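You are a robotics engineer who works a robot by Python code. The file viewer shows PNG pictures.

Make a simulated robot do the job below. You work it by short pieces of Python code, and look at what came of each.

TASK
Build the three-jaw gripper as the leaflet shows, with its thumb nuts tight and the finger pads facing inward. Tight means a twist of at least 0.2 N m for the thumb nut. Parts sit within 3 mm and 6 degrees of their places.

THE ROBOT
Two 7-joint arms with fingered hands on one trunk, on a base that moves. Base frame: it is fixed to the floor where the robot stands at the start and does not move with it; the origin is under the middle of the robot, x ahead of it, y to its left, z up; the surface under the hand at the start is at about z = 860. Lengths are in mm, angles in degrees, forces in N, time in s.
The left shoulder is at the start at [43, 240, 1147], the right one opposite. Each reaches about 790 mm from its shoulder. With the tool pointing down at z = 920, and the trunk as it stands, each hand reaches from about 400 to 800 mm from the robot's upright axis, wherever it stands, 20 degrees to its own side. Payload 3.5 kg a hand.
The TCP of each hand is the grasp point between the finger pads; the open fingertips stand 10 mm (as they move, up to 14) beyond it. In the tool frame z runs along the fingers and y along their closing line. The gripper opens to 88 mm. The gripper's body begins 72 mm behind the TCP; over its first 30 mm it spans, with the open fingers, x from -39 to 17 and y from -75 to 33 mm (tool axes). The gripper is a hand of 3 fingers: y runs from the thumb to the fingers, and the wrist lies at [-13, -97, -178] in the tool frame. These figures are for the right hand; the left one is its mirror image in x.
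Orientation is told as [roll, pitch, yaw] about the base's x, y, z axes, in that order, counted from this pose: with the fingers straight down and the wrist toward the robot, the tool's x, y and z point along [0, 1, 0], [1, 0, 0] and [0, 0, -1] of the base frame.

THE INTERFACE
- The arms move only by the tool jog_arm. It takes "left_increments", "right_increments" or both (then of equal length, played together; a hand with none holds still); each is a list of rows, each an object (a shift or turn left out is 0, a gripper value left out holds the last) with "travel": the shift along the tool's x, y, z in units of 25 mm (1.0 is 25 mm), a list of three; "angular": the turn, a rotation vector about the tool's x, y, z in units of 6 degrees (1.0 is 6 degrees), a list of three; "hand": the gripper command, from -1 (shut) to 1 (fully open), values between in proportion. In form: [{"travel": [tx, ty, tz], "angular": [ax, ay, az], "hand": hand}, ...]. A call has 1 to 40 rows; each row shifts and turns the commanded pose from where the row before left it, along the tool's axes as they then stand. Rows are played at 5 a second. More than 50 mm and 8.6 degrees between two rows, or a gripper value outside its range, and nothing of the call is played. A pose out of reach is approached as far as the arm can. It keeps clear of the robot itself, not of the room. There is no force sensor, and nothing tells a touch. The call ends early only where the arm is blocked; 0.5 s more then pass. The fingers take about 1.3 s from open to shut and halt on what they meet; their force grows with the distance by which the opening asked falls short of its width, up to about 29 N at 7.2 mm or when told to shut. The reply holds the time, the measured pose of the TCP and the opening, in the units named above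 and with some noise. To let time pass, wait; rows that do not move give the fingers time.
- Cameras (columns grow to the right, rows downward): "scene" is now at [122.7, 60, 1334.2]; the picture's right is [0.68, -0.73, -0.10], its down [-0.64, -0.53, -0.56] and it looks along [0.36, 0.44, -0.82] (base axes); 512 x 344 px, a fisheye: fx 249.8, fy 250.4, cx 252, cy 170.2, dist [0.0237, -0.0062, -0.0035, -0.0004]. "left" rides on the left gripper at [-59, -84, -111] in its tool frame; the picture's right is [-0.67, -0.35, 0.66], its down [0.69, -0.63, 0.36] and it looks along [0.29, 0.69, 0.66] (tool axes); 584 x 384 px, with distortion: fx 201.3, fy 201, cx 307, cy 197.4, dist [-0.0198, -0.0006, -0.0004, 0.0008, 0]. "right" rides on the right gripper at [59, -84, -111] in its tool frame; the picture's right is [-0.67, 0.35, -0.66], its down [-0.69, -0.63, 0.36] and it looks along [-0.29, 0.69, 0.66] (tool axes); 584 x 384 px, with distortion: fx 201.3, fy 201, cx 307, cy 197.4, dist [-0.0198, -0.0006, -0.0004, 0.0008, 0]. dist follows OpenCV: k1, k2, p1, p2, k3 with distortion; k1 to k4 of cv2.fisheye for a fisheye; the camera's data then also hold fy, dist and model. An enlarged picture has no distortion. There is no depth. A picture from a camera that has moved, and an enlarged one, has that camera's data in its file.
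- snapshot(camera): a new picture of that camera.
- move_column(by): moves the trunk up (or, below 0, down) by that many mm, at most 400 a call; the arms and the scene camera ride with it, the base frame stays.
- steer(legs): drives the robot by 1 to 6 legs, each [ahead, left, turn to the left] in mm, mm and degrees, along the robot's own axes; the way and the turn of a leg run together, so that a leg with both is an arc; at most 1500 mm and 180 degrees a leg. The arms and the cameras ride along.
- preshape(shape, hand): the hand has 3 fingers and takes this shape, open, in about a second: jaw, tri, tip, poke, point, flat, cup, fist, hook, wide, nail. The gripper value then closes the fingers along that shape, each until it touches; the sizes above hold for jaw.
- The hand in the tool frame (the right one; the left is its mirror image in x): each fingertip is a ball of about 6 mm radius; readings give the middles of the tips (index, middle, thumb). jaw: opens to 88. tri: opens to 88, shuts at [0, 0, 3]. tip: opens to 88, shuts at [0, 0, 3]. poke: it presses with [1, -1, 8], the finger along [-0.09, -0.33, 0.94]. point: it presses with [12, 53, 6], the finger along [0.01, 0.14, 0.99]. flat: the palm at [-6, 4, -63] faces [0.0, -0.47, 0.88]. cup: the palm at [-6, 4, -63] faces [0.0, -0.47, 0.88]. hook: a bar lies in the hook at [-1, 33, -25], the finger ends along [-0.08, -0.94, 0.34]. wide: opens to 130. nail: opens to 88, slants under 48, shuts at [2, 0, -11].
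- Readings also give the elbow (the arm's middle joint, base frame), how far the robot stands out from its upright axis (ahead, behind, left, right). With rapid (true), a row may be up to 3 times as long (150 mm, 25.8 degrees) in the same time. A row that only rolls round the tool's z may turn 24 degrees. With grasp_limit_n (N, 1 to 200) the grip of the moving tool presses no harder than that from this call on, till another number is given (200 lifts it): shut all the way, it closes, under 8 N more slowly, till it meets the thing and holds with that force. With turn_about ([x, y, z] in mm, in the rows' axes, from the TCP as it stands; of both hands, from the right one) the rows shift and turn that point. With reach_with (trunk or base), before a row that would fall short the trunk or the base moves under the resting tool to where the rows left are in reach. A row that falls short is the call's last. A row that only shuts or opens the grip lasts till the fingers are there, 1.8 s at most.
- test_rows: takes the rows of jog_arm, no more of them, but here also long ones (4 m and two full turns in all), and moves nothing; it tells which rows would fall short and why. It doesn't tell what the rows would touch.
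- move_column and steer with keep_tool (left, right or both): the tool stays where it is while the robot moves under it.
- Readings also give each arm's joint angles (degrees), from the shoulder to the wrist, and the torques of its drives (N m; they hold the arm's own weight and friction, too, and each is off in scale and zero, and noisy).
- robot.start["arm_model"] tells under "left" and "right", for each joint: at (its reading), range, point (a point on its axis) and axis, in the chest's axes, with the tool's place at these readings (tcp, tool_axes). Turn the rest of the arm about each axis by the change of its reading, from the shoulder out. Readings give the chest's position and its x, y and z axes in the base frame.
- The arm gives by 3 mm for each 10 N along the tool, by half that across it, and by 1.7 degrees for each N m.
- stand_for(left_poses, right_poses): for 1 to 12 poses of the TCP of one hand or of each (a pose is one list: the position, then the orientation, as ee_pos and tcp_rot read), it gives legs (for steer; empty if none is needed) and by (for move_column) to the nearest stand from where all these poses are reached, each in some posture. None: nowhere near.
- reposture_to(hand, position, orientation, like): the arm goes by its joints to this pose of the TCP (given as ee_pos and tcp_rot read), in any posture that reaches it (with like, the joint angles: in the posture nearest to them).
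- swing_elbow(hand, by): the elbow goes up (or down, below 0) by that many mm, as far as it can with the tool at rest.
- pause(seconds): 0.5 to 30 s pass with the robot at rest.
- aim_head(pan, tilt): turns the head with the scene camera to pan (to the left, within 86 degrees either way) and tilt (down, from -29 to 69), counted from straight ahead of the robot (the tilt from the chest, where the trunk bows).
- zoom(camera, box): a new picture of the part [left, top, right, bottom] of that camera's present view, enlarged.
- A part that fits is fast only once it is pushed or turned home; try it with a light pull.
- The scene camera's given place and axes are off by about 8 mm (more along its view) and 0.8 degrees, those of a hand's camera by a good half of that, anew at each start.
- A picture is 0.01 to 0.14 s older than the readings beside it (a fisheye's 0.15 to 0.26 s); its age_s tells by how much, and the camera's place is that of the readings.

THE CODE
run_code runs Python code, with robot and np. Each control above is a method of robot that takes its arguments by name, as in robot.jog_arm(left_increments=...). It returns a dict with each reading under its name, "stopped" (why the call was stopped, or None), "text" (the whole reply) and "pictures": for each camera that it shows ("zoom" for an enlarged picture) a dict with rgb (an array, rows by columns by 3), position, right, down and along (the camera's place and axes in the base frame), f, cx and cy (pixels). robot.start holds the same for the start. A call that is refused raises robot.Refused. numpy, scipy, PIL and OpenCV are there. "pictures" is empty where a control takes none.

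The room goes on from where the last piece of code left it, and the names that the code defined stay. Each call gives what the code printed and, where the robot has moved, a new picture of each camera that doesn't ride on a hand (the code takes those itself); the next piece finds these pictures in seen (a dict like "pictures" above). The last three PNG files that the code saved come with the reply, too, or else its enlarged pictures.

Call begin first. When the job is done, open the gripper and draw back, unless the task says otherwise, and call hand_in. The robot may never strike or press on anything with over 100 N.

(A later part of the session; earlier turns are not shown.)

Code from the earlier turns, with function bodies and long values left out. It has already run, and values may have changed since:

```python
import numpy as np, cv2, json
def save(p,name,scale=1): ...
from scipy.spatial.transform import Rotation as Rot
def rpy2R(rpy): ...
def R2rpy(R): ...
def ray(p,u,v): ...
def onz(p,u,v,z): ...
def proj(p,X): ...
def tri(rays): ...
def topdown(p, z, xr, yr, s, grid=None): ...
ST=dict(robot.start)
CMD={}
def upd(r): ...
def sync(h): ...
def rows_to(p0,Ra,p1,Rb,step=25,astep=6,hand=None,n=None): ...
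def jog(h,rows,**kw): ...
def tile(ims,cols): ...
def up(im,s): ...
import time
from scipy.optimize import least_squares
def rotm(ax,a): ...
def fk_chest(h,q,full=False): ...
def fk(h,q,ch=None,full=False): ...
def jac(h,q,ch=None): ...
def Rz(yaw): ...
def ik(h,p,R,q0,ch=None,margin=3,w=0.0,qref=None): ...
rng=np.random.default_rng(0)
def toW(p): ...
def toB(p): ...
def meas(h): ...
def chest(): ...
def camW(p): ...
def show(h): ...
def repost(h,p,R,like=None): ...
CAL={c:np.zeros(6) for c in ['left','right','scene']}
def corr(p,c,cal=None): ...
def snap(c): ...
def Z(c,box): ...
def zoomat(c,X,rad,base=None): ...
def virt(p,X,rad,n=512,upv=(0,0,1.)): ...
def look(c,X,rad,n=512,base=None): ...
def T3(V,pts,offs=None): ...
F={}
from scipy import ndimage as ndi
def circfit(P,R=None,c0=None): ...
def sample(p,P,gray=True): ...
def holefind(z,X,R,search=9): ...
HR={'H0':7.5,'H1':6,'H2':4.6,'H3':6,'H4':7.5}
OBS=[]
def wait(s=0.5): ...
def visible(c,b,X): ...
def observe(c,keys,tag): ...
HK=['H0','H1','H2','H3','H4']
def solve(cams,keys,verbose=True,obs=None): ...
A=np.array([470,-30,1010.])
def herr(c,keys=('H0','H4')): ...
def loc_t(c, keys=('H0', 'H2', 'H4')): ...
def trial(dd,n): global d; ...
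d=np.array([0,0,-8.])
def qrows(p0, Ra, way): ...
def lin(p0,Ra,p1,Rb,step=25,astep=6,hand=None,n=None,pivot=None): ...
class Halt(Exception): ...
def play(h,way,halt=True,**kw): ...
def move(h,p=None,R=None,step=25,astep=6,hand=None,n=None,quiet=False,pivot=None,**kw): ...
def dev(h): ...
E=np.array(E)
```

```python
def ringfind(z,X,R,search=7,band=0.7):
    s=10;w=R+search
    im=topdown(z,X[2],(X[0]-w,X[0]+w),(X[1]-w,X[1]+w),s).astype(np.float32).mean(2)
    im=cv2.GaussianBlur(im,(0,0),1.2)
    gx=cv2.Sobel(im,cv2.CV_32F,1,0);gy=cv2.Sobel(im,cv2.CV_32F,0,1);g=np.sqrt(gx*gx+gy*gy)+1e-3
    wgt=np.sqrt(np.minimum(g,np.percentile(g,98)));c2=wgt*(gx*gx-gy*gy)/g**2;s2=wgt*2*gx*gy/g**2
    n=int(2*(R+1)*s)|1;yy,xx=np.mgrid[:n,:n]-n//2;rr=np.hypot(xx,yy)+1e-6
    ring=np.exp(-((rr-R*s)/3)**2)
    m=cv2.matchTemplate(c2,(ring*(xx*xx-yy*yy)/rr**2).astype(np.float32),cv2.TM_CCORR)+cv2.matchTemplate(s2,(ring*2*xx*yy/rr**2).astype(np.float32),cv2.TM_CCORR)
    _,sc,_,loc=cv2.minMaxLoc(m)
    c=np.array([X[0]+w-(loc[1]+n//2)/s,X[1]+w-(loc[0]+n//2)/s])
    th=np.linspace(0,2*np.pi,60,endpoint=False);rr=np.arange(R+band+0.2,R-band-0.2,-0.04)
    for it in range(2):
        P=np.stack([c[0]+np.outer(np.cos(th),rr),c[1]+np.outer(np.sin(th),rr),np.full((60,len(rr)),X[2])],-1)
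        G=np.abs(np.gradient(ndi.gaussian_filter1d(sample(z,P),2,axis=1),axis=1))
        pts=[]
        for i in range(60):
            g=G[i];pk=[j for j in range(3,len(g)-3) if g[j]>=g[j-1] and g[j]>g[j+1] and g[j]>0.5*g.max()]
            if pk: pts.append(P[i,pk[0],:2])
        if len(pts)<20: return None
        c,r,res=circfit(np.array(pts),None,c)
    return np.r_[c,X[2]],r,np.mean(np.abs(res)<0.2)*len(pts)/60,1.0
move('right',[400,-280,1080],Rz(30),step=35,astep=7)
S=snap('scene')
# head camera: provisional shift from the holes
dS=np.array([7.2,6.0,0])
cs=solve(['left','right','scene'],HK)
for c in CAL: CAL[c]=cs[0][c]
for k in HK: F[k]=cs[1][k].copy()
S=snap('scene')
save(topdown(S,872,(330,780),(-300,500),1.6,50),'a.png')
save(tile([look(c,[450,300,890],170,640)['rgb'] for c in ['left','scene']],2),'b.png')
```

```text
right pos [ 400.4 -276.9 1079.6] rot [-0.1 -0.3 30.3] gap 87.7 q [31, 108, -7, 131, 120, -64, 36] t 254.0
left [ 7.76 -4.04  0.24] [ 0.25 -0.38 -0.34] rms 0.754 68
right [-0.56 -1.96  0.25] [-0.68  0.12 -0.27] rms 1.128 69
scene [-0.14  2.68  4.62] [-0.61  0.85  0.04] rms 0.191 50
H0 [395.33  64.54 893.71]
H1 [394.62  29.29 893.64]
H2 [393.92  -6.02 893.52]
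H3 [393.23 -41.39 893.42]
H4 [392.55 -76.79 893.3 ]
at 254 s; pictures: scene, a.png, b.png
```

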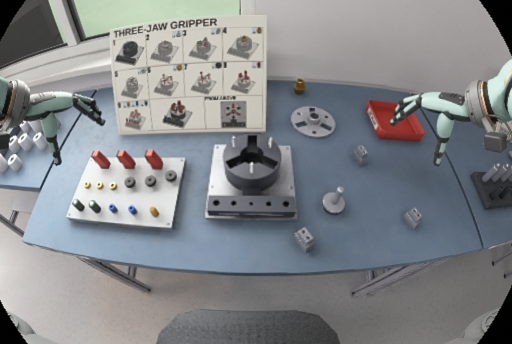

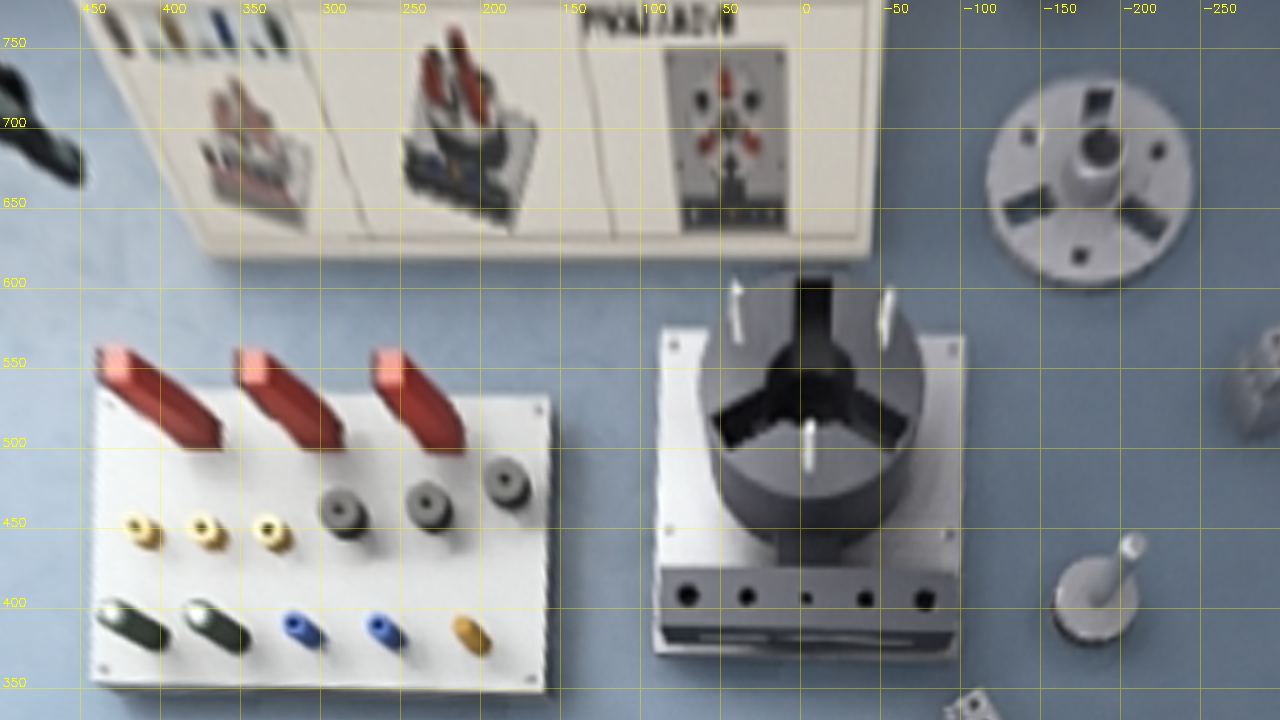

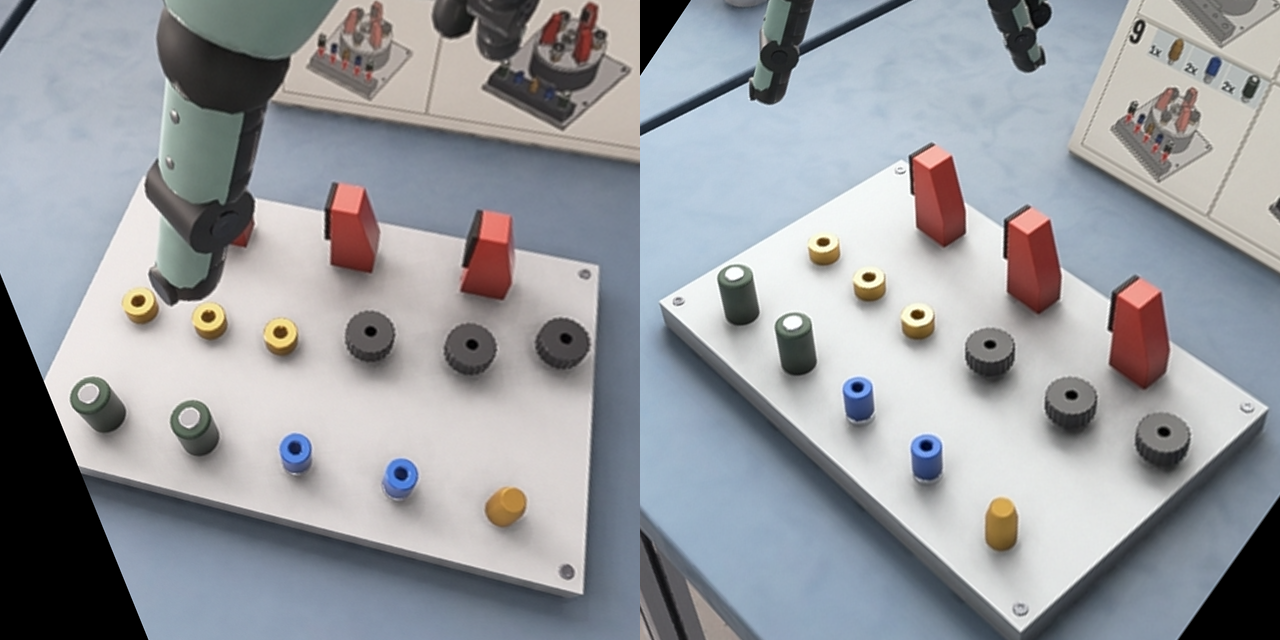

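```python
Vt=[look(c,[450,300,890],170,640) for c in ['left','scene']]
for k,pts in {'Tfr':[(567,572),(1020,609)],'Tbr':[(584,274),(1247,407)]}.items():
    F[k],r=T3(Vt,pts);print(k,F[k],r)
zt=(F['Tfr'][2]+F['Tbr'][2])/2
F['Tfl']=onz(Vt[1],678-640,301,zt);F['Tbl']=onz(Vt[1],900-640,170,zt)
F['Pl']=np.array([449,82,871.]);F['Pr']=np.array([446,-93,871.]);F['Plb']=np.array([564,79,871.]);F['Prb']=np.array([562,-95,871.])
for k,xy in {'Cf':(620,-175),'Cl':(696,-142),'Cr':(686,-224)}.items():
    u,v=proj(S,[xy[0],xy[1],872])[0];F[k]=onz(S,u,v,864.5);HR[k]=5.5
SK=['Pl','Pr','Plb','Prb','Tfr','Tbr','Tfl','Tbl'];CK=['Cf','Cl','Cr']
for k in SK: HR[k]=3.45
def detect(z,k,search=7):
    try:
        if k in SK: r=ringfind(z,F[k],HR[k],search)
        else: r=holefind(z,F[k],HR[k],search)
    except Exception as e: r=None
    return r
ims=[]
for c in ['scene','left','right']:
    b=snap(c)
    for k in SK+CK:
        if not visible(c,b,F[k]): ims.append(np.zeros((140,140,3),np.uint8));continue
        z=zoomat(c,F[k],18,b);r=detect(z,k)
        X=F[k] if r is None else r[0]
        im=topdown(z,X[2],(X[0]-10,X[0]+10),(X[1]-10,X[1]+10),7)[:140,:140].copy()
        if r is not None:
            cv2.circle(im,(70,70),int(r[1]*7),(255,0,0),1);print(c,k,r[0]-F[k],round(r[1],2),round(r[2],2))
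        ims.append(im)
save(tile(ims,11),'a.png')
```

```text
Tfr [352.32 163.77 880.48] [1.11 1.11]
Tbr [517.04 160.5  879.74] [0.43 0.43]
scene Pl [-0.07 -1.05  0.  ] 3.67 0.92
scene Pr [-0.56 -1.31  0.  ] 3.68 0.93
scene Plb [-0.22 -0.88  0.  ] 3.72 0.78
scene Prb [-1.42 -2.16  0.  ] 3.74 0.83
scene Tfr [-1.02  0.25  0.  ] 3.64 0.95
scene Tbr [-0.83 -0.09  0.  ] 3.74 0.65
scene Tfl [-0.04 -0.19  0.  ] 3.62 0.88
scene Tbl [-0.61 -0.53  0.  ] 3.45 0.53
scene Cf [-1.76 -1.31  0.  ] 6.04 0.57
scene Cl [-4.59 -2.76  0.  ] 6.08 0.51
scene Cr [-3.17 -0.34  0.  ] 6.07 0.49
left Pl [ 1.28 -1.48  0.  ] 3.64 0.87
left Pr [ 1.21 -0.86  0.  ] 3.71 0.8
left Plb [ 0.65 -0.7   0.  ] 3.69 0.9
left Prb [-6.05  6.06  0.  ] 4.11 0.72
left Tfr [1.01 0.19 0.  ] 3.54 0.93
left Tbr [0.31 0.04 0.  ] 3.63 0.98
left Tbl [-6.07  5.38  0.  ] 4.01 0.48
left Cf [-1.05 -3.    0.  ] 5.62 0.39
left Cl [-4.26 -4.42  0.  ] 5.68 0.36
left Cr [-3.38 -3.51  0.  ] 5.14 0.11
right Pl [ 1.46 -6.    0.  ] 3.61 0.78
right Pr [ 0.9  -3.63  0.  ] 3.62 0.98
right Plb [1.04 6.89 0.  ] 3.57 0.53
right Prb [-0.82 -4.11  0.  ] 3.69 0.8
right Tbr [ 0.12 -7.14  0.  ] 3.34 0.73
right Cf [-1.68  0.23  0.  ] 5.96 0.5
right Cl [-3.72 -1.11  0.  ] 6.72 0.64
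right Cr [-2.81  1.91  0.  ] 6.35 0.56
at 254 s; pictures: a.png
```

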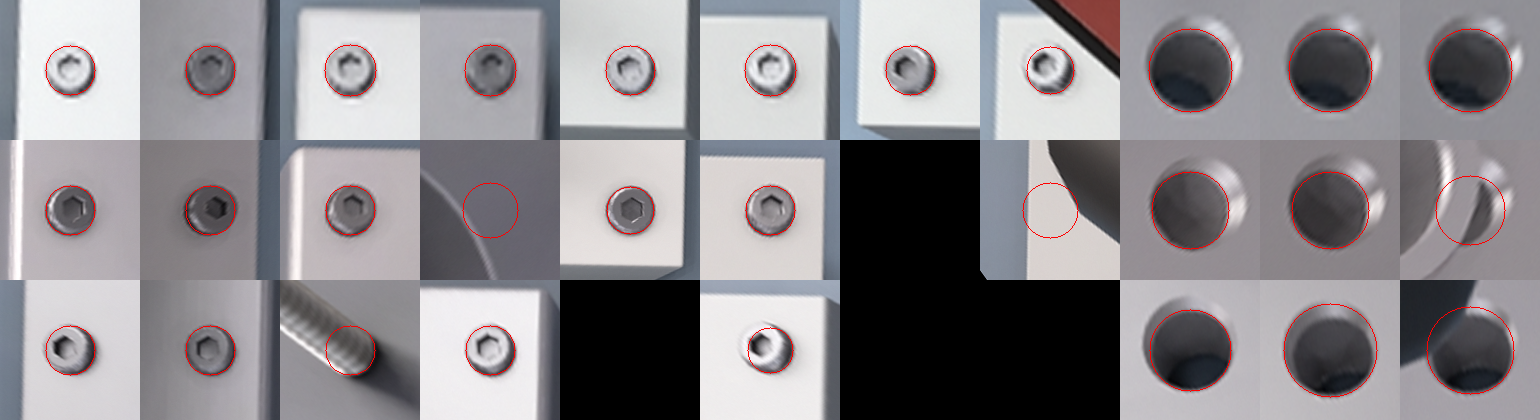

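```python
for k in SK: HR[k]=3.6
for k in CK: HR[k]=6.7
F['Cf']+=[-1.3,-1.3,0];F['Cl']+=[-4,-2.5,0];F['Cr']+=[-3,-0.3,0]
F['Pl']+=[0.5,-1.5,0];F['Pr']+=[0.3,-1.5,0];F['Plb']+=[0,-1,0];F['Prb']+=[-1,-2.5,0]
def contrast(z,X,R):
    g=np.linspace(-R*1.2,R*1.2,25);P=np.stack([*np.meshgrid(X[0]+g,X[1]+g),np.full((25,25),X[2])],-1)
    I=sample(z,P);return I.std()/I.mean()
def detect(z,k,search=7):
    try:
        r=ringfind(z,F[k],HR[k],search,0.7 if k in SK else 0.5) if (k in SK or k in CK) else holefind(z,F[k],HR[k],search)
    except Exception as e: return None
    if r is None or r[2]<0.6 or r[3]<0.7 or abs(r[1]-HR[k])>0.3 or contrast(z,r[0],HR[k])<0.06: return None
    return r
def observe(c,keys,tag,maxd=520):
    b=snap(c);got=[]
    for k in keys:
        if not visible(c,b,F[k]): continue
        v=F[k]-b['position']
        if c!='scene' and (np.linalg.norm(v)>maxd or -v[2]/np.linalg.norm(v)<0.5): continue
        z=zoomat(c,F[k],HR[k]+12,b);r=detect(z,k)
        if r is None: continue
        zz={kk:vv for kk,vv in z.items() if kk!='rgb'}
        OBS.append(dict(cam=c,k=k,p=zz,uv=proj(z,r[0])[0],tag=tag,r=r[1],tcp=meas(c)[0] if c!='scene' else z['position']));got.append(k)
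    return got
ALL=HK+SK+CK
print(observe('scene',ALL,('S2',0)))
t0=time.time()
poses2=[(480,-160,1040,0,0,40),(560,-180,1000,0,0,20),(620,-200,980,0,0,10),(540,-130,1020,0,0,80),(460,-90,1020,20,0,40),(500,-60,1020,0,20,20),(440,-100,1020,0,-22,60),(470,-40,1020,-20,0,70),
 (500,-10,1010,0,0,0),(490,-10,1010,0,0,30),(490,-10,1010,0,0,60),(490,-10,1010,0,0,90),(490,-10,1010,0,0,120),(430,60,1020,0,0,60),(400,-60,1000,15,15,70),(400,-140,980,-10,-10,50)]
for i,P in enumerate(poses2):
    move('right',P[:3],rpy2R(P[3:]),step=30,astep=7,quiet=True);wait()
    print(i,observe('right',ALL,('R2',i)),ST['right_joint angles'])
move('right',[400,-280,1080],Rz(30),step=35,astep=7)
print(time.time()-t0)
save(np.zeros((8,8,3),np.uint8),'a.png')
```

```text
['H0', 'H1', 'H2', 'H3', 'H4', 'Pl', 'Pr', 'Plb', 'Prb', 'Tfr', 'Tbr', 'Tfl', 'Cf', 'Cl', 'Cr']
0 ['H0', 'H1', 'H2', 'H3', 'H4', 'Pl', 'Pr', 'Prb', 'Tfr', 'Tbr', 'Cf', 'Cl'] [65.4, 66.3, -36.0, 119.4, 104.3, -89.7, 50.7]
1 ['Pr', 'Prb', 'Cf', 'Cl', 'Cr'] [65.9, 59.3, -41.3, 106.3, 88.7, -90.4, 62.4]
2 ['Prb', 'Cf', 'Cl', 'Cr'] [68.1, 53.2, -43.5, 91.2, 81.5, -88.4, 62.4]
3 ['H0', 'H1', 'H2', 'H3', 'H4', 'Pr', 'Prb', 'Tfr', 'Tbr', 'Cf', 'Cl'] [70.4, 49.0, -35.6, 88.1, 125.1, -98.6, -2.0]
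4 ['H0', 'H1', 'H2', 'H3', 'H4', 'Pl', 'Pr', 'Tfr', 'Tbr', 'Cf', 'Cl', 'Cr'] [64.6, 60.0, -39.4, 116.1, 108.1, -78.6, 53.8]
5 ['H0', 'H1', 'H2', 'H3', 'H4', 'Pl', 'Pr', 'Plb', 'Prb', 'Tbr'] [92.7, 46.4, -64.1, 98.4, 114.3, -105.1, 84.2]
6 ['H0', 'H1', 'H2', 'H3', 'H4', 'Pl', 'Pr', 'Tfr', 'Cf', 'Cl'] [46.5, 64.0, -27.7, 129.8, 91.9, -58.8, 22.7]
7 ['H0', 'H1', 'H2', 'H3', 'H4', 'Pl', 'Pr', 'Prb', 'Tfr', 'Tbr', 'Cl'] [75.9, 49.7, -50.3, 121.5, 88.5, -86.8, 33.5]
8 ['H0', 'H1', 'Pl', 'Pr', 'Plb', 'Prb', 'Tbr'] [91.0, 38.0, -65.6, 108.9, 92.5, -115.6, 124.4]
9 ['H0', 'H1', 'H2', 'H3', 'Pl', 'Pr', 'Plb', 'Tbr', 'Cf', 'Cl', 'Cr'] [80.5, 41.6, -54.4, 112.4, 87.4, -99.2, 83.1]
10 ['H0', 'H1', 'H2', 'H3', 'H4', 'Pl', 'Pr', 'Plb', 'Prb', 'Tfr', 'Tbr', 'Cl'] [74.8, 41.5, -46.7, 105.7, 98.7, -87.8, 39.0]
11 ['H0', 'H1', 'H2', 'H3', 'H4', 'Pl', 'Pr', 'Plb', 'Tfr', 'Tbr'] [75.2, 37.3, -43.3, 93.0, 119.7, -94.1, 2.7]
12 ['H0', 'H1', 'H2', 'H3', 'H4', 'Pr', 'Tfr', 'Tbr'] [79.7, 30.5, -43.4, 77.6, 140.5, -113.4, -21.3]
13 ['H0', 'H1', 'H2', 'Pl', 'Plb', 'Tfr', 'Tbr', 'Tfl'] [82.9, 34.6, -53.8, 111.7, 94.4, -89.4, 56.9]
14 ['H0', 'H1', 'H2', 'H3', 'H4', 'Pl', 'Prb', 'Tfr', 'Tbr', 'Cf', 'Cl'] [76.7, 50.6, -51.5, 111.7, 126.8, -96.4, 40.7]
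15 ['H0', 'H1', 'H2', 'H3', 'H4', 'Pl', 'Pr', 'Prb'] [38.4, 60.6, -23.1, 144.2, 80.0, -88.2, 47.5]
right pos [ 399.1 -278.9 1081. ] rot [ 0.3  0.1 30.2] gap 87.7 q [30, 89, 7, 130, 121, -90, 48] t 290.1
124.28503799438477
at 290 s; pictures: scene, a.png
```

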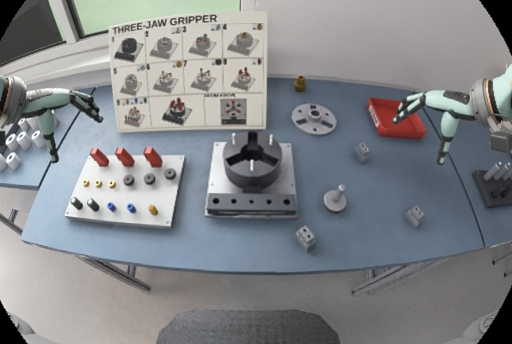

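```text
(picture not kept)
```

```python
repost('left',[400,280,1080],Rz(-30),like=ST['left_joint angles'])
poses3=[(480,280,1040,0,0,-30),(500,360,1030,0,0,-10),(450,250,1030,0,0,-70),(480,160,1040,0,0,-40),(460,90,1030,-20,0,-40),(500,60,1030,0,20,-20),(440,100,1030,0,-22,-60),(470,40,1030,20,0,-70),
 (500,0,1010,0,0,0),(490,0,1010,0,0,-30),(490,0,1010,0,0,-60),(490,0,1010,0,0,-90),(490,0,1010,0,0,-120),(430,-60,1020,0,0,-60),(400,60,1010,-15,15,-70),(400,160,1020,10,-10,-50)]
for i,P in enumerate(poses3):
    move('left',P[:3],rpy2R(P[3:]),step=30,astep=7,quiet=True);wait()
    print(i,observe('left',ALL,('L2',i)),ST['left_joint angles'])
move('left',[400,280,1080],Rz(-30),step=35,astep=7);wait()
print(observe('scene',ALL,('S2',1)))
save(np.zeros((8,8,3),np.uint8),'a.png')
```

```text
left pos [ 398.8  279.5 1079.3] rot [ -0.1   0.3 -29.9] gap 87.3 q [26, 100, 3, 130, 120, -75, 42] t 290.6
0 ['H0', 'H1', 'H2', 'H3', 'Pl', 'Pr', 'Plb', 'Tbr', 'Tbl'] [47.9, 82.6, -22.3, 117.8, 108.3, -81.7, 40.0]
1 ['Plb', 'Tbr', 'Tbl'] [40.6, 89.8, -19.6, 112.7, 101.9, -77.6, 49.2]
2 ['H0', 'H1', 'H2', 'H3', 'H4', 'Pl', 'Pr', 'Plb', 'Tfr', 'Tbr'] [48.2, 76.1, -20.0, 111.6, 133.3, -91.0, 0.0]
3 ['H0', 'H1', 'H2', 'H3', 'H4', 'Pl', 'Pr', 'Plb', 'Tfr', 'Tbr', 'Cf'] [65.5, 67.3, -36.1, 120.2, 103.8, -88.8, 50.8]
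4 ['H0', 'H1', 'H2', 'H3', 'H4', 'Pl', 'Pr', 'Plb', 'Tbr', 'Cf', 'Cl'] [64.4, 59.1, -37.4, 116.0, 108.9, -81.4, 55.3]
5 ['H0', 'H1', 'H2', 'H3', 'H4', 'Pl', 'Pr', 'Plb', 'Prb', 'Cf', 'Cl', 'Cr'] [93.7, 45.7, -63.1, 97.7, 116.0, -107.4, 85.6]
6 ['H0', 'H1', 'H2', 'H3', 'H4', 'Pl', 'Pr'] [46.6, 62.0, -24.6, 129.9, 93.5, -63.4, 24.7]
7 ['H0', 'H1', 'H2', 'H3', 'H4', 'Pl', 'Pr', 'Plb', 'Cf'] [76.3, 49.2, -48.1, 121.7, 90.7, -89.7, 34.7]
8 ['H3', 'H4', 'Pl', 'Pr', 'Prb', 'Tbr', 'Cf', 'Cl', 'Cr'] [91.5, 36.1, -65.5, 107.7, 92.8, -116.7, 125.6]
9 ['H1', 'H2', 'H3', 'H4', 'Pl', 'Pr', 'Prb', 'Cf', 'Cl', 'Cr'] [81.2, 39.6, -54.5, 111.6, 87.0, -100.1, 84.3]
10 ['H0', 'H1', 'H2', 'H3', 'H4', 'Pl', 'Pr', 'Plb', 'Prb', 'Cf', 'Cl', 'Cr'] [74.8, 39.1, -46.0, 105.0, 97.7, -89.8, 40.6]
11 ['H0', 'H1', 'H2', 'H3', 'H4', 'Pl', 'Pr', 'Cf'] [74.9, 35.1, -42.3, 92.4, 118.7, -95.3, 3.9]
12 ['H0', 'H1', 'H2', 'H3', 'H4', 'Pl', 'Pr', 'Cl', 'Cr'] [80.1, 28.8, -43.3, 76.1, 139.7, -113.1, -21.1]
13 ['H2', 'H3', 'H4', 'Pr', 'Prb', 'Cf'] [81.8, 33.6, -52.7, 111.7, 94.0, -91.1, 57.4]
14 ['H0', 'H1', 'H2', 'H3', 'H4', 'Pr', 'Plb', 'Tfr', 'Tbr'] [77.3, 49.9, -50.0, 111.3, 128.2, -98.7, 42.4]
15 ['H0', 'H1', 'H2', 'H3', 'H4', 'Pl', 'Pr', 'Plb', 'Tfr', 'Tbr'] [44.7, 72.7, -22.1, 144.1, 88.2, -80.2, 47.7]
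left pos [ 400.4  281.1 1080.9] rot [  0.    0.1 -30.2] gap 87.3 q [26, 99, 6, 130, 122, -77, 42] t 326.0
['H0', 'H1', 'H2', 'H3', 'H4', 'Pl', 'Pr', 'Plb', 'Prb', 'Tfr', 'Tbr', 'Tfl', 'Cf', 'Cl', 'Cr']
at 327 s; pictures: scene, a.png
```

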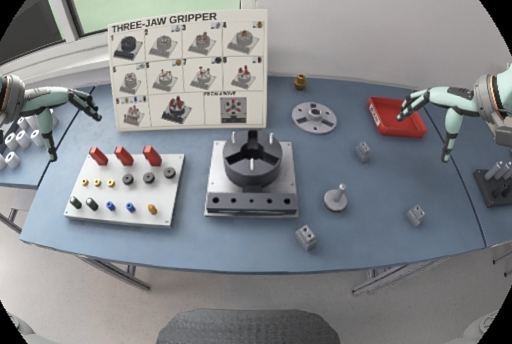

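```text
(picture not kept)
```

```python
from scipy.sparse import lil_matrix
def BA(obs,intr=False,verbose=True):
    cams=['left','right','scene'];keys=sorted(set(o['k'] for o in obs));tags=sorted(set((o['cam'],)+o['tag'] for o in obs))
    ci=np.array([cams.index(o['cam']) for o in obs]);ki=np.array([keys.index(o['k']) for o in obs]);ti=np.array([tags.index((o['cam'],)+o['tag']) for o in obs])
    P0=np.array([o['p']['raw']['position'] for o in obs]);Ms=[]
    for o in obs:
        r=o['p']['raw'];U,_,V=np.linalg.svd(np.stack([r['right'],r['down'],r['along']],1));Ms.append(U@V)
    Ms=np.array(Ms);xy=np.array([[(o['uv'][0]-o['p']['cx'])/o['p']['f'],(o['uv'][1]-o['p']['cy'])/o['p']['f']] for o in obs])
    piv=np.array([o.get('tcp',o['p']['raw']['position']+ (0 if o['cam']=='scene' else 130*o['p']['raw']['along'])) for o in obs])
    sig=np.array([0.08 if o['k'] in HK else 0.2 for o in obs])*np.where(ci==2,1.5,1)
    nk=len(keys);nt=len(tags)
    tsig=np.array([[0.2,0.2,0.2,0.02,0.02,0.02] if t[0]=='scene' else [0.6,0.6,0.6,0.12,0.12,0.12] for t in tags])
    def un(x): return x[:18].reshape(3,6),x[18:21],x[21:21+3*nk].reshape(nk,3),x[21+3*nk:].reshape(nt,6)
    def res(x):
        cal,fs,P,dv=un(x)
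        d=np.c_[xy*(1+0.01*fs[ci])[:,None],np.ones(len(xy))];d/=np.linalg.norm(d,axis=1)[:,None]
        d=np.einsum('nij,nj->ni',Ms,Rot.from_rotvec(np.radians(cal[ci,3:])).apply(d));og=P0+np.einsum('nij,nj->ni',Ms,cal[ci,:3])
        Rv=Rot.from_rotvec(np.radians(dv[ti,3:]));d=Rv.apply(d);og=piv+Rv.apply(og-piv)+dv[ti,:3]
        v=P[ki]-og;return v-d*(v*d).sum(1)[:,None]
    def f(x):
        cal,fs,P,dv=un(x);r=res(x)/sig[:,None]
        n=np.linalg.norm(r,axis=1)+1e-9;r=r*(np.sqrt(4*np.log1p(n*n/4))/n)[:,None]
        return np.r_[r.ravel(),(dv/tsig).ravel(),(cal/np.array([6,6,6,.7,.7,.7])).ravel(),fs/(1 if intr else 1e-4)]
    x0=np.r_[np.concatenate([np.r_[CAL[c][:3],np.degrees(CAL[c][3:])] for c in cams]),np.zeros(3),np.concatenate([F[k] for k in keys]),np.zeros(6*nt)]
    s=least_squares(f,x0,method='lm' if False else 'trf',max_nfev=60)
    cal,fs,P,dv=un(s.x);r=res(s.x)
    C=np.linalg.inv(s.jac.T@s.jac);sd=np.sqrt(np.diag(C))
    if verbose:
        print('cost',s.cost,'fs',fs)
        for i,c in enumerate(cams):
            m=np.array([t[0]==c for t in tags])
            print(c,cal[i],'sd',sd[6*i:6*i+6],'med res',np.median(np.linalg.norm(r[ci==i],axis=1)).round(3),'\n   view mean',dv[m].mean(0),'sd',dv[m].std(0))
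        for i,k in enumerate(keys): print(k,P[i],(ki==i).sum(),np.median(np.linalg.norm(r[ki==i],axis=1)).round(2))
    return {c:np.r_[cal[i,:3],np.radians(cal[i,3:])] for i,c in enumerate(cams)},dict(zip(keys,P)),dict(zip(tags,dv)),r
t0=time.time()
ba=BA(OBS);print(time.time()-t0)
bb=BA(OBS,intr=True)
```

```text
cost 151.6130181846312 fs [-0.  0. -0.]
left [ 7.62 -4.68  1.34  0.16 -0.28 -0.31] sd [0.36 0.29 0.35 0.05 0.05 0.05] med res 0.023 
   view mean [-0.18 -0.11  0.03 -0.01  0.01 -0.  ] sd [0.48 0.47 0.51 0.05 0.05 0.04]
right [ 0.07 -0.32  2.54 -0.46 -0.21 -0.16] sd [0.36 0.3  0.35 0.05 0.05 0.05] med res 0.031 
   view mean [ 0.18  0.12 -0.03  0.01 -0.01 -0.  ] sd [0.65 0.67 0.39 0.06 0.06 0.06]
scene [ 5.11  1.7   8.16 -0.74  0.29  0.01] sd [0.54 0.58 0.56 0.06 0.06 0.05] med res 0.023 
   view mean [ 0. -0. -0.  0.  0. -0.] sd [0.11 0.18 0.02 0.01 0.01 0.01]
Cf [ 621.78 -176.25  868.23] 19 0.04
Cl [ 694.92 -144.27  868.24] 18 0.05
Cr [ 686.08 -223.62  868.22] 11 0.03
H0 [395.32  63.74 894.14] 65 0.03
H1 [394.64  28.68 894.16] 67 0.02
H2 [393.97  -6.39 894.13] 67 0.02
H3 [393.29 -41.45 894.16] 67 0.02
H4 [392.62 -76.51 894.18] 63 0.02
Pl [449.71  79.71 870.3 ] 27 0.06
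Plb [563.88  77.54 870.43] 18 0.04
Pr [446.38 -94.55 870.42] 30 0.03
Prb [560.57 -96.7  870.44] 17 0.04
Tbl [523.1  424.59 877.2 ] 2 0.0
Tbr [517.34 159.58 878.35] 22 0.07
Tfl [358.11 427.25 878.05] 3 0.11
Tfr [353.09 162.71 878.18] 16 0.04
9.567182779312134
cost 151.12650571387763 fs [-0.02  0.01 -0.35]
left [ 7.63 -4.67  1.3   0.16 -0.28 -0.31] sd [0.36 0.3  0.37 0.05 0.05 0.05] med res 0.023 
   view mean [-0.18 -0.11  0.03 -0.01  0.01 -0.  ] sd [0.48 0.46 0.51 0.05 0.05 0.04]
right [ 0.06 -0.31  2.56 -0.46 -0.21 -0.16] sd [0.36 0.3  0.37 0.05 0.05 0.05] med res 0.032 
   view mean [ 0.18  0.12 -0.03  0.01 -0.01 -0.  ] sd [0.65 0.67 0.4  0.06 0.06 0.06]
scene [ 4.91  1.88  6.38 -0.72  0.32  0.01] sd [0.58 0.62 2.06 0.07 0.06 0.05] med res 0.024 
   view mean [ 0. -0. -0.  0.  0. -0.] sd [0.11 0.18 0.02 0.01 0.01 0.01]
Cf [ 621.76 -176.25  868.24] 19 0.03
Cl [ 694.9  -144.26  868.24] 18 0.04
Cr [ 686.04 -223.59  868.24] 11 0.03
H0 [395.32  63.74 894.14] 65 0.03
H1 [394.64  28.68 894.15] 67 0.02
H2 [393.97  -6.39 894.12] 67 0.02
H3 [393.29 -41.45 894.15] 67 0.02
H4 [392.62 -76.52 894.17] 63 0.02
Pl [449.71  79.7  870.31] 27 0.06
Plb [563.87  77.52 870.44] 18 0.04
Pr [446.38 -94.55 870.42] 30 0.03
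Prb [560.56 -96.7  870.45] 17 0.04
Tbl [523.22 424.64 876.99] 2 0.0
Tbr [517.34 159.56 878.37] 22 0.07
Tfl [358.11 427.15 878.1 ] 3 0.11
Tfr [353.09 162.71 878.18] 16 0.04
at 327 s; pictures: none, as the robot has not moved
```

```python
for c in CAL: CAL[c]=ba[0][c]
for k in ba[1]: F[k]=ba[1][k].copy()
DT={c:(None,np.zeros(3)) for c in CAL}
_corr0=corr
def snap0(c): return _corr0(camW(robot.snapshot(camera=c)['pictures'][c]),c)
def applydt(p,c):
    ref,dt=DT[c]
    if ref is not None and np.linalg.norm(p['raw']['position']-ref)<0.35:
        p['position']=p['position']+dt;p['loc']=True
    return p
def snap(c): return applydt(snap0(c),c)
def Z(c,box): return applydt(_corr0(camW(robot.zoom(camera=c,box=[float(b) for b in box])['pictures']['zoom']),c),c)
LM=list(ALL)
def loc(c,near=None,nmax=5,keys=None,verbose=False):
    DT[c]=(None,np.zeros(3));b=snap(c);cand=[]
    for k in (keys or LM):
        v=F[k]-b['position'];D=np.linalg.norm(v)
        if visible(c,b,F[k]) and -v[2]/D>0.33 and (c=='scene' or D<520):
            cand.append((np.linalg.norm(F[k]-(b['position'] if near is None else np.array(near)))+(60 if k in('H1','H3') else 0),k))
    rs=[];used=[]
    for _,k in sorted(cand):
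        z=zoomat(c,F[k],HR[k]+8,b);r=detect(z,k,3.5)
        if r is None: continue
        d=r[0]-z['position'];d/=np.linalg.norm(d);rs.append((F[k]-z['position'],d,0.08 if k in HK else 0.15));used.append(k)
        if len(rs)>=nmax: break
    if not rs:
        if verbose: print('loc',c,'no landmarks')
        return None
    def f(t): return np.r_[np.concatenate([((v-t)-d*((v-t)@d))/s for v,d,s in rs]),t/(0.2 if c=='scene' else 0.65)]
    s=least_squares(f,np.zeros(3),loss='soft_l1',f_scale=2)
    DT[c]=(b['raw']['position'].copy(),s.x)
    if verbose: print('loc',c,s.x,used,'res',np.round([np.linalg.norm((v-s.x)-d*((v-s.x)@d)) for v,d,_ in rs],2))
    return s.x
def true(h):
    p,R=meas(h);return p+DT[h][1],R
move('right',[470,-200,990],Rz(60),step=30);wait()
loc('right',verbose=True);loc('scene',verbose=True)
VV=[look(c,X,r) for X,r in [([400,-185,885],45),([325,-113,875],32),([487,-8,920],75)] for c in ['scene','right']]
save(tile([VV[i]['rgb'] for i in [0,2,4,1,3,5]],3),'a.png')
```

```text
right pos [ 471.1 -196.7  989.2] rot [ 0.3  0.1 59.8] gap 87.7 q [47, 60, -20, 114, 113, -94, 19] t 328.0
loc right [ 0.55 -1.    1.17] ['H4', 'Pr', 'H2', 'Prb', 'H3'] res [0.06 0.04 0.05 0.07 0.02]
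loc scene [-0.72 -0.1   0.08] ['H2', 'H4', 'H0', 'Tfr', 'Pr'] res [0.03 0.09 0.07 0.18 0.17]
at 328 s; pictures: scene, a.png
```

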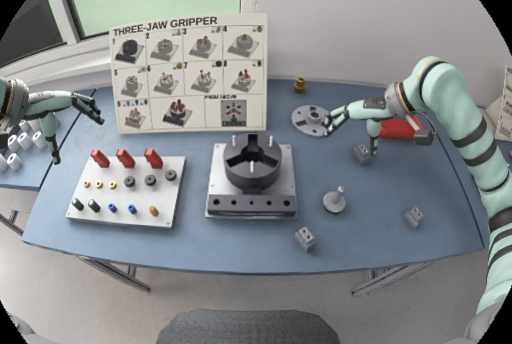

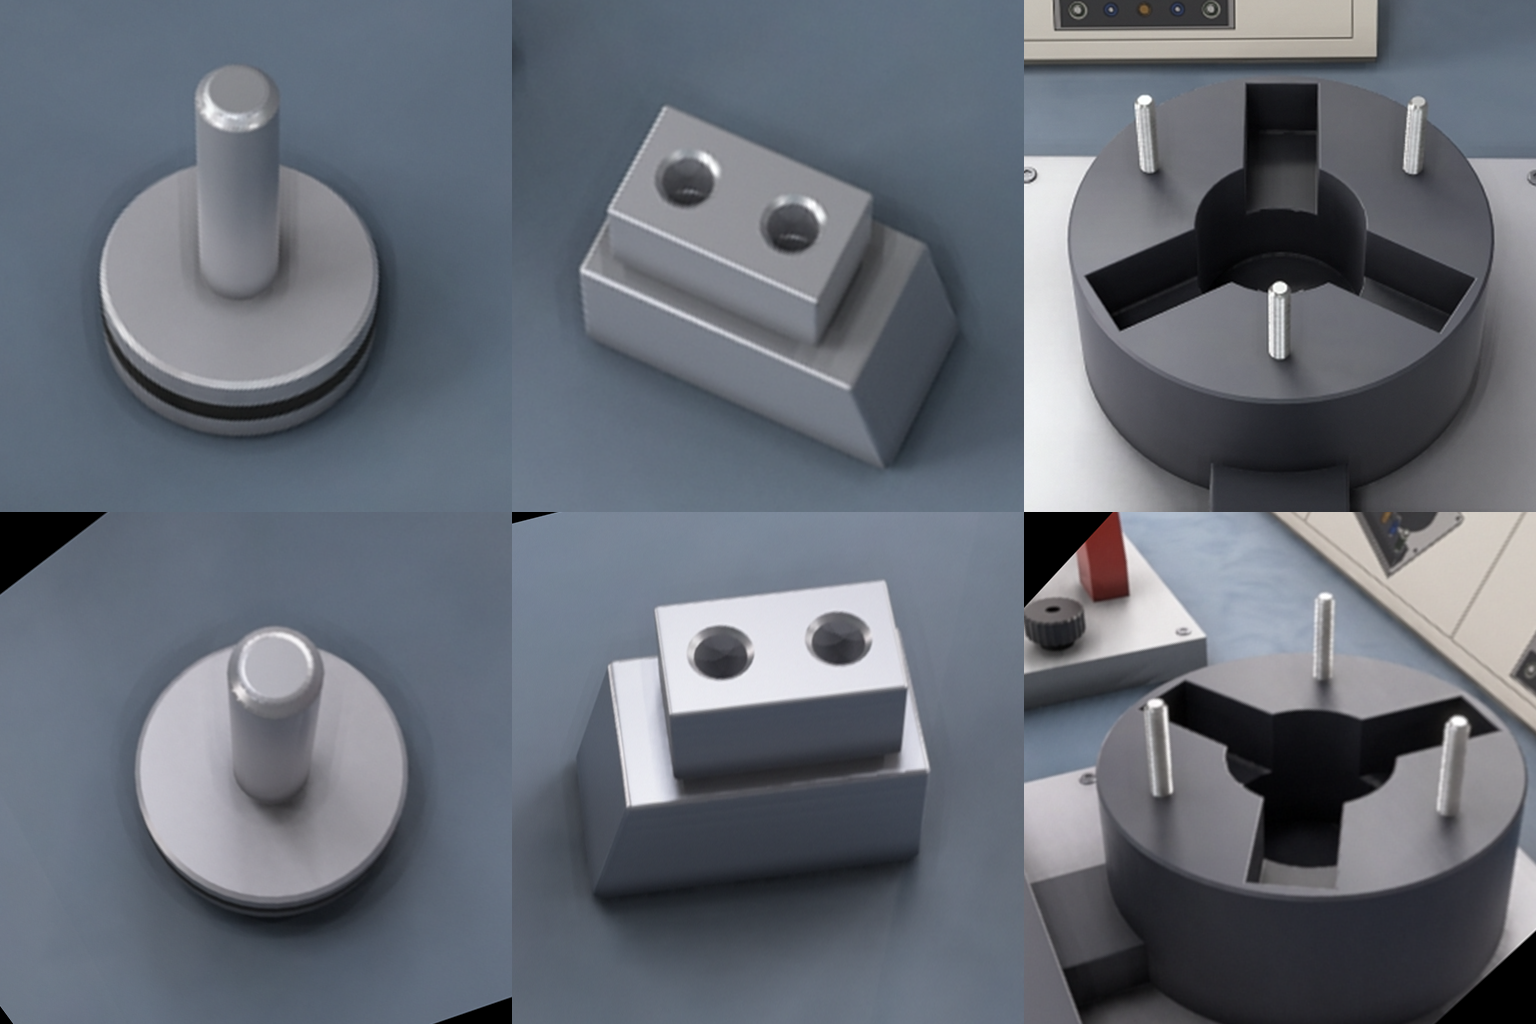

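```python
def T2(va,pa,vb,pb,n=512):
    X,r=tri([ray(va,pa[0]%n,pa[1]%n),ray(vb,pb[0]%n,pb[1]%n)]);return X,round(r[0],2)
J={}
for k,(a,b_) in {'a':((667,106),(906,686)),'b':((872,193),(670,714)),'c':((817,302),(657,608)),'d':((609,211),(885,582)),'g':((922,243),(628,806)),'f':((850,386),(611,663)),'j':((958,321),(595,895)),'i':((886,467),(577,768)),'h1':((688,179),(838,638)),'h2':((793,225),(720,652))}.items():
    J[k],r=T2(VV[2],a,VV[3],b_);print(k,J[k],r)
ctr=(J['h1']+J['h2'])/2;ax=(J['a']+J['d']-J['b']-J['c']);ax[2]=0;ax/=np.linalg.norm(ax);ay=np.cross([0,0,1],ax)
J['e']=onz(VV[2],582-512,270,J['g'][2]);J['h']=onz(VV[2],587-512,336,860.2)
for k in J: print(k,np.round([(J[k]-ctr)@ax,(J[k]-ctr)@ay,J[k][2]-860.2],1))
print('piston top',T2(VV[0],(237,92),VV[1],(275,665)))
for k,(a,b_) in {'Sf':((1280,288),(1157,705)),'Sl':((1145,100),(1324,597)),'Sr':((1418,102),(1457,722)),'back L':((1246,83),(1460,696)),'back R':((1319,84),(1495,728)),'right far':((1476,279),(1337,888)),'right near':((1441,331),(1246,881)),'left far':((1085,277),(1186,682)),'in':((1366,232),(1343,803)),'in2':((1197,230),(1272,713))}.items():
    print(k,T2(VV[4],a,VV[5],b_))
```

```text
a [ 340.51 -108.48  896.02] 0.04
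b [ 317.12 -122.9   896.34] 0.07
c [ 309.13 -109.6   895.82] 0.11
d [332.65 -95.22 895.67] 0.08
g [ 313.48 -128.36  881.74] 0.1
f [ 302.56 -110.39  881.69] 0.02
j [ 309.04 -131.66  861.67] 0.0
i [ 297.95 -113.74  859.05] 0.36
h1 [ 330.76 -105.36  896.22] 0.01
h2 [ 318.82 -112.65  896.22] 0.02
a [13.7 -7.8 35.8]
b [-13.8  -7.8  36.1]
c [-13.7   7.7  35.6]
d [13.9  7.6 35.5]
g [-19.8 -10.6  21.5]
f [-19.7  10.5  21.5]
j [-25.3 -11.1   1.5]
i [-25.4  10.   -1.1]
h1 [ 7. -0. 36.]
h2 [-7.  0. 36.]
e [16.5 10.8 21.5]
h [16.9 10.7  0. ]
piston top (array([ 403.36, -183.58,  929.98]), 0.13)
Sf (array([451.33,  -7.71, 950.44]), 0.03)
Sl (array([520.26,  30.74, 951.13]), 0.17)
Sr (array([518.82, -48.66, 950.97]), 0.06)
back L (array([555.27,   1.78, 922.  ]), 0.18)
back R (array([552.81, -21.2 , 923.89]), 0.12)
right far (array([476.54, -64.54, 921.97]), 0.41)
right near (array([457.04, -53.11, 922.68]), 0.04)
left far (array([479.02,  48.42, 920.81]), 0.0)
in (array([494.41, -33.56, 921.88]), 0.25)
in2 (array([495.32,  16.25, 922.54]), 0.33)
at 328 s; pictures: none, as the robot has not moved
```

```python
ZT=860.2
def seg(a,b,ds=1.0,trim=0.6):
    a=np.array(a,float);b=np.array(b,float);L=np.linalg.norm(b-a);n=max(2,int(ds)) 
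    t=np.linspace(trim/L,1-trim/L,n);return a+np.outer(t,b-a),np.tile((b-a)/L,(n,1))
def circ(r,h,n=48,c=(0,0),a0=0,a1=360):
    t=np.radians(np.linspace(a0,a1,n,endpoint=False))
    return np.c_[c[0]+r*np.cos(t),c[1]+r*np.sin(t),np.full(n,h)],np.c_[-np.sin(t),np.cos(t),np.zeros(n)]
def sil(r0,h0,r1,h1,cam,n=10,c=(0,0)):
    # outline of a cone frustum seen from cam (object axes)
    dx,dy=cam[0]-c[0],cam[1]-c[1];D=np.hypot(dx,dy);ph=np.arctan2(dy,dx);k=(r1-r0)/(h1-h0)
    da=np.arccos(np.clip((r0+k*(cam[2]-h0))/D,-1,1));out=[]
    for s in (-1,1):
        u=np.array([np.cos(ph+s*da),np.sin(ph+s*da),0]);o=np.array([c[0],c[1],0])
        out.append(seg(o+u*r0+[0,0,h0],o+u*r1+[0,0,h1],n,0.3))
    return cat(out)
def cat(l): return np.vstack([a for a,b in l]),np.vstack([b for a,b in l])
def poly(pts,n=10,close=True):
    m=len(pts);return cat([seg(pts[i],pts[(i+1)%m],n) for i in range(m if close else m-1)])
def in_rev(P,prof,eps=0.15,c=(0,0)):
    r=np.hypot(P[...,0]-c[0],P[...,1]-c[1]);m=np.zeros(r.shape,bool)
    for r0,h0,r1,h1 in prof:
        m|=(P[...,2]>h0+eps*0)&(P[...,2]<h1-eps*0)&(r<r0+(r1-r0)*(P[...,2]-h0)/(h1-h0)-eps)
    return m
def poseof(d):
    return np.array([d['x'],d['y'],d['z']]),Rot.from_euler('zxy',[d.get('yaw',0),d.get('rx',0),d.get('ry',0)],degrees=True).as_matrix()
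def samples(model,d,v,vis=False,occ=None):
    o,R=poseof(d);cam=R.T@(v['position']-o)
    (P,T),inside=model(d,cam)
    PW=P@R.T+o;TW=T@R.T
    if not vis: return PW,TW
    D=cam-P;D/=np.linalg.norm(D,axis=1)[:,None];s=np.r_[np.arange(0.7,12,0.5),np.arange(12,110,1.5)]
    Q=P[:,None]+D[:,None]*s[None,:,None];m=~inside(Q).any(1)
    if occ is not None:
        QW=Q@R.T+o
        for oc in (occ if isinstance(occ,list) else [occ]): m&=~oc(QW).any(1)
    uv=proj(v,PW);H,Wd=v['rgb'].shape[:2]
    m&=(uv[:,0]>3)&(uv[:,0]<Wd-3)&(uv[:,1]>3)&(uv[:,1]<H-3)
    return PW,TW,m
def src(v): return v.get('src',v)
def fit(model,d0,free,views,ranges=(2.5,1.5,0.8,0.5),prior=None,occ=None,verbose=True,thr=1.0):
    d=dict(d0);views=[src(v) for v in views if 'position' in v]
    ims=[np.sqrt(cv2.GaussianBlur(v['rgb'].astype(np.float32),(0,0),0.7)+4)*12 for v in views]
    prior=prior or {}
    ps=np.array([prior.get(k,30.) for k in free]);x00=np.array([d0.get(k,0) for k in free],float)
    for rg in ranges:
        data=[]
        for v,im in zip(views,ims):
            PW,TW,m=samples(model,d,v,True,occ);idx=np.where(m)[0]
            if len(idx)==0: data.append(None);continue
            P=PW[idx];uv=proj(v,P);t=proj(v,P+TW[idx]*0.1)-uv;t/=np.linalg.norm(t,axis=1)[:,None]+1e-9;nn=np.c_[-t[:,1],t[:,0]]
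            w=P-v['position'];w/=np.linalg.norm(w,axis=1)[:,None];e=np.cross(w,TW[idx]);e/=np.linalg.norm(e,axis=1)[:,None]+1e-9
            sc=np.abs(((proj(v,P+e*0.1)-uv)*nn).sum(1))*10+1e-6
            s=np.linspace(-rg,rg,61);I=0
            for off in (-1.5,0,1.5):
                U=(uv[:,None]+nn[:,None]*(s[None,:,None]*sc[:,None,None])+t[:,None]*off).astype(np.float32)
                I=I+cv2.remap(im,U[...,0],U[...,1],cv2.INTER_CUBIC,borderMode=cv2.BORDER_REPLICATE)/3
            G=np.linalg.norm(np.gradient(ndi.gaussian_filter1d(I,max(0.6,0.04/(s[1]-s[0])),axis=1),axis=1),axis=2)/((s[1]-s[0])*sc[:,None])
            pk=np.zeros_like(G,bool);pk[:,2:-2]=(G[:,2:-2]>=G[:,1:-3])&(G[:,2:-2]>G[:,3:-1])
            sco=np.where(pk,np.sqrt(G)*np.exp(-0.5*(s/(rg*0.8))**2),0);j=sco.argmax(1);g=G[np.arange(len(j)),j]
            ok=(sco.max(1)>0)&(g>thr)
            data.append((idx[ok],(uv+nn*(s[j]*sc)[:,None])[ok],nn[ok],sc[ok],np.minimum(1,g[ok]/6)**0.5,len(idx)))
        fs=max(0.12,rg/5)
        def res(x):
            dd=dict(d);dd.update(zip(free,x));out=[]
            for v,da in zip(views,data):
                if da is None or len(da[0])==0: out.append(np.zeros(0));continue
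                PW,_=samples(model,dd,v);out.append(((proj(v,PW[da[0]])-da[1])*da[2]).sum(1)/da[3])
            return out
        wts=np.concatenate([da[4] if da is not None else np.zeros(0) for da in data])
        def f(x):
            r=np.concatenate(res(x))/fs
            return np.r_[wts*np.sign(r)*np.sqrt(np.log1p(r*r)+1e-14),(x-x00)/ps]
        s=least_squares(f,np.array([d.get(k,0) for k in free],float),diff_step=None,max_nfev=25)
        d.update(zip(free,map(float,s.x)))
    rr=res(s.x);inl=[(int((np.abs(r)<0.25).sum()),da[5] if da else 0) for r,da in zip(rr,data)]
    d['_inl']=inl
    if verbose: print({k:round(d[k],2) for k in free},'inliers',inl)
    return d
def over(v,*md,occ=None,col=(255,0,0)):
    im=v['rgb'].copy()
    if 'position' not in v: return im
    cols=[(255,0,0),(0,255,0),(0,200,255),(255,255,0)]
    for i,(model,d) in enumerate(md):
        PW,TW,m=samples(model,d,v,True,occ)
        if m.any():
            for u in proj(v,PW[m]): cv2.circle(im,(int(round(u[0]*8)),int(round(u[1]*8))),9,cols[i%4],-1,cv2.LINE_AA,3)
    return im
def rot2(P,a): return P@Rot.from_euler('z',a,degrees=True).as_matrix().T
def m_body(d,cam):
    # origin: centre of the top face; slots at 0,120,240; studs at 60,180,300
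    E=[circ(d['R'],-d['ch'],60)];w=d['w']/2;rb=d['rb'];xi=np.sqrt(rb*rb-w*w);a=np.degrees(np.arcsin(w/rb))
    for k in range(3):
        l=[poly([(xi,w,0),(d['re'],w,0),(d['re'],-w,0),(xi,-w,0)],12,False),circ(rb,0,12,a0=a+4,a1=120-a),circ(rb,-d['sd'],8,a0=-a+4,a1=a)]
        E+=[(rot2(p,120*k),rot2(t,120*k)) for p,t in l]
        c=rot2(np.array([d['rs'],0,0]),60+120*k)[:2]
        E+=[sil(d['sr'],4,d['sr'],d['sh']-3,cam,10,c),circ(d['sr']-0.8,d['sh'],12,c)]
    def inside(Q):
        r=np.hypot(Q[...,0],Q[...,1]);m=(Q[...,2]<-0.1)&(r<d['R']-0.15-np.maximum(0,Q[...,2]+d['ch']))&(r>rb+0.1)
        for k in range(3):
            q=rot2(Q,-120*k);m&=~((q[...,0]>0)&(q[...,0]<d['re']+.1)&(np.abs(q[...,1])<w+.1)&(q[...,2]>-d['sd']-.1))
        for k in range(3):
            m|=in_rev(Q,[(d['sr'],0,d['sr'],d['sh']-1)],c=rot2(np.array([d['rs'],0,0]),60+120*k)[:2])
        return m
    return cat(E),inside
BODY=dict(x=496.8,y=-8.5,z=922.2,yaw=-1.1,R=62,ch=1,w=22.6,rb=25.2,re=58,sd=22,rs=45.7,sr=3,sh=28.6)
move('left',[450,150,1020],Rz(-60),step=30);wait();loc('left',[497,-8,920],verbose=True)
loc('right',[497,-8,920],verbose=True);loc('scene',[497,-8,920],verbose=True)
VB=[look(c,[497,-8,925],72,640) for c in ['left','scene','right']]
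BODY=fit(m_body,BODY,['x','y','z','yaw','R','w','rb','re','sd','rs','sr','sh'],VB,thr=0.6)
save(tile([over(v,(m_body,BODY)) for v in VB],3),'a.png')
```

```text
left pos [ 449.7  151.9 1021. ] rot [ -0.2   0.4 -60.1] gap 87.3 q [59, 65, -31, 120, 113, -89, 29] t 330.2
loc left [-0.4   0.11  0.52] ['H2', 'Pl', 'Pr', 'Plb', 'H0'] res [0.08 0.05 0.01 0.24 0.  ]
loc right [ 0.8  -0.79 -0.01] ['H2', 'Pl', 'Pr', 'Prb', 'H0'] res [0.   0.16 0.03 0.16 0.08]
loc scene [-0.28  0.33  0.06] ['H2', 'Pl', 'Pr', 'Plb', 'Prb'] res [0.1  0.14 0.05 0.16 0.27]
{'x': 497.12, 'y': -8.31, 'z': 922.05, 'yaw': -1.17, 'R': 62.97, 'w': 22.51, 'rb': 25.14, 're': 58.5, 'sd': 21.95, 'rs': 46.04, 'sr': 2.83, 'sh': 29.36} inliers [(274, 304), (279, 310), (247, 292)]
at 331 s; pictures: scene, a.png
```

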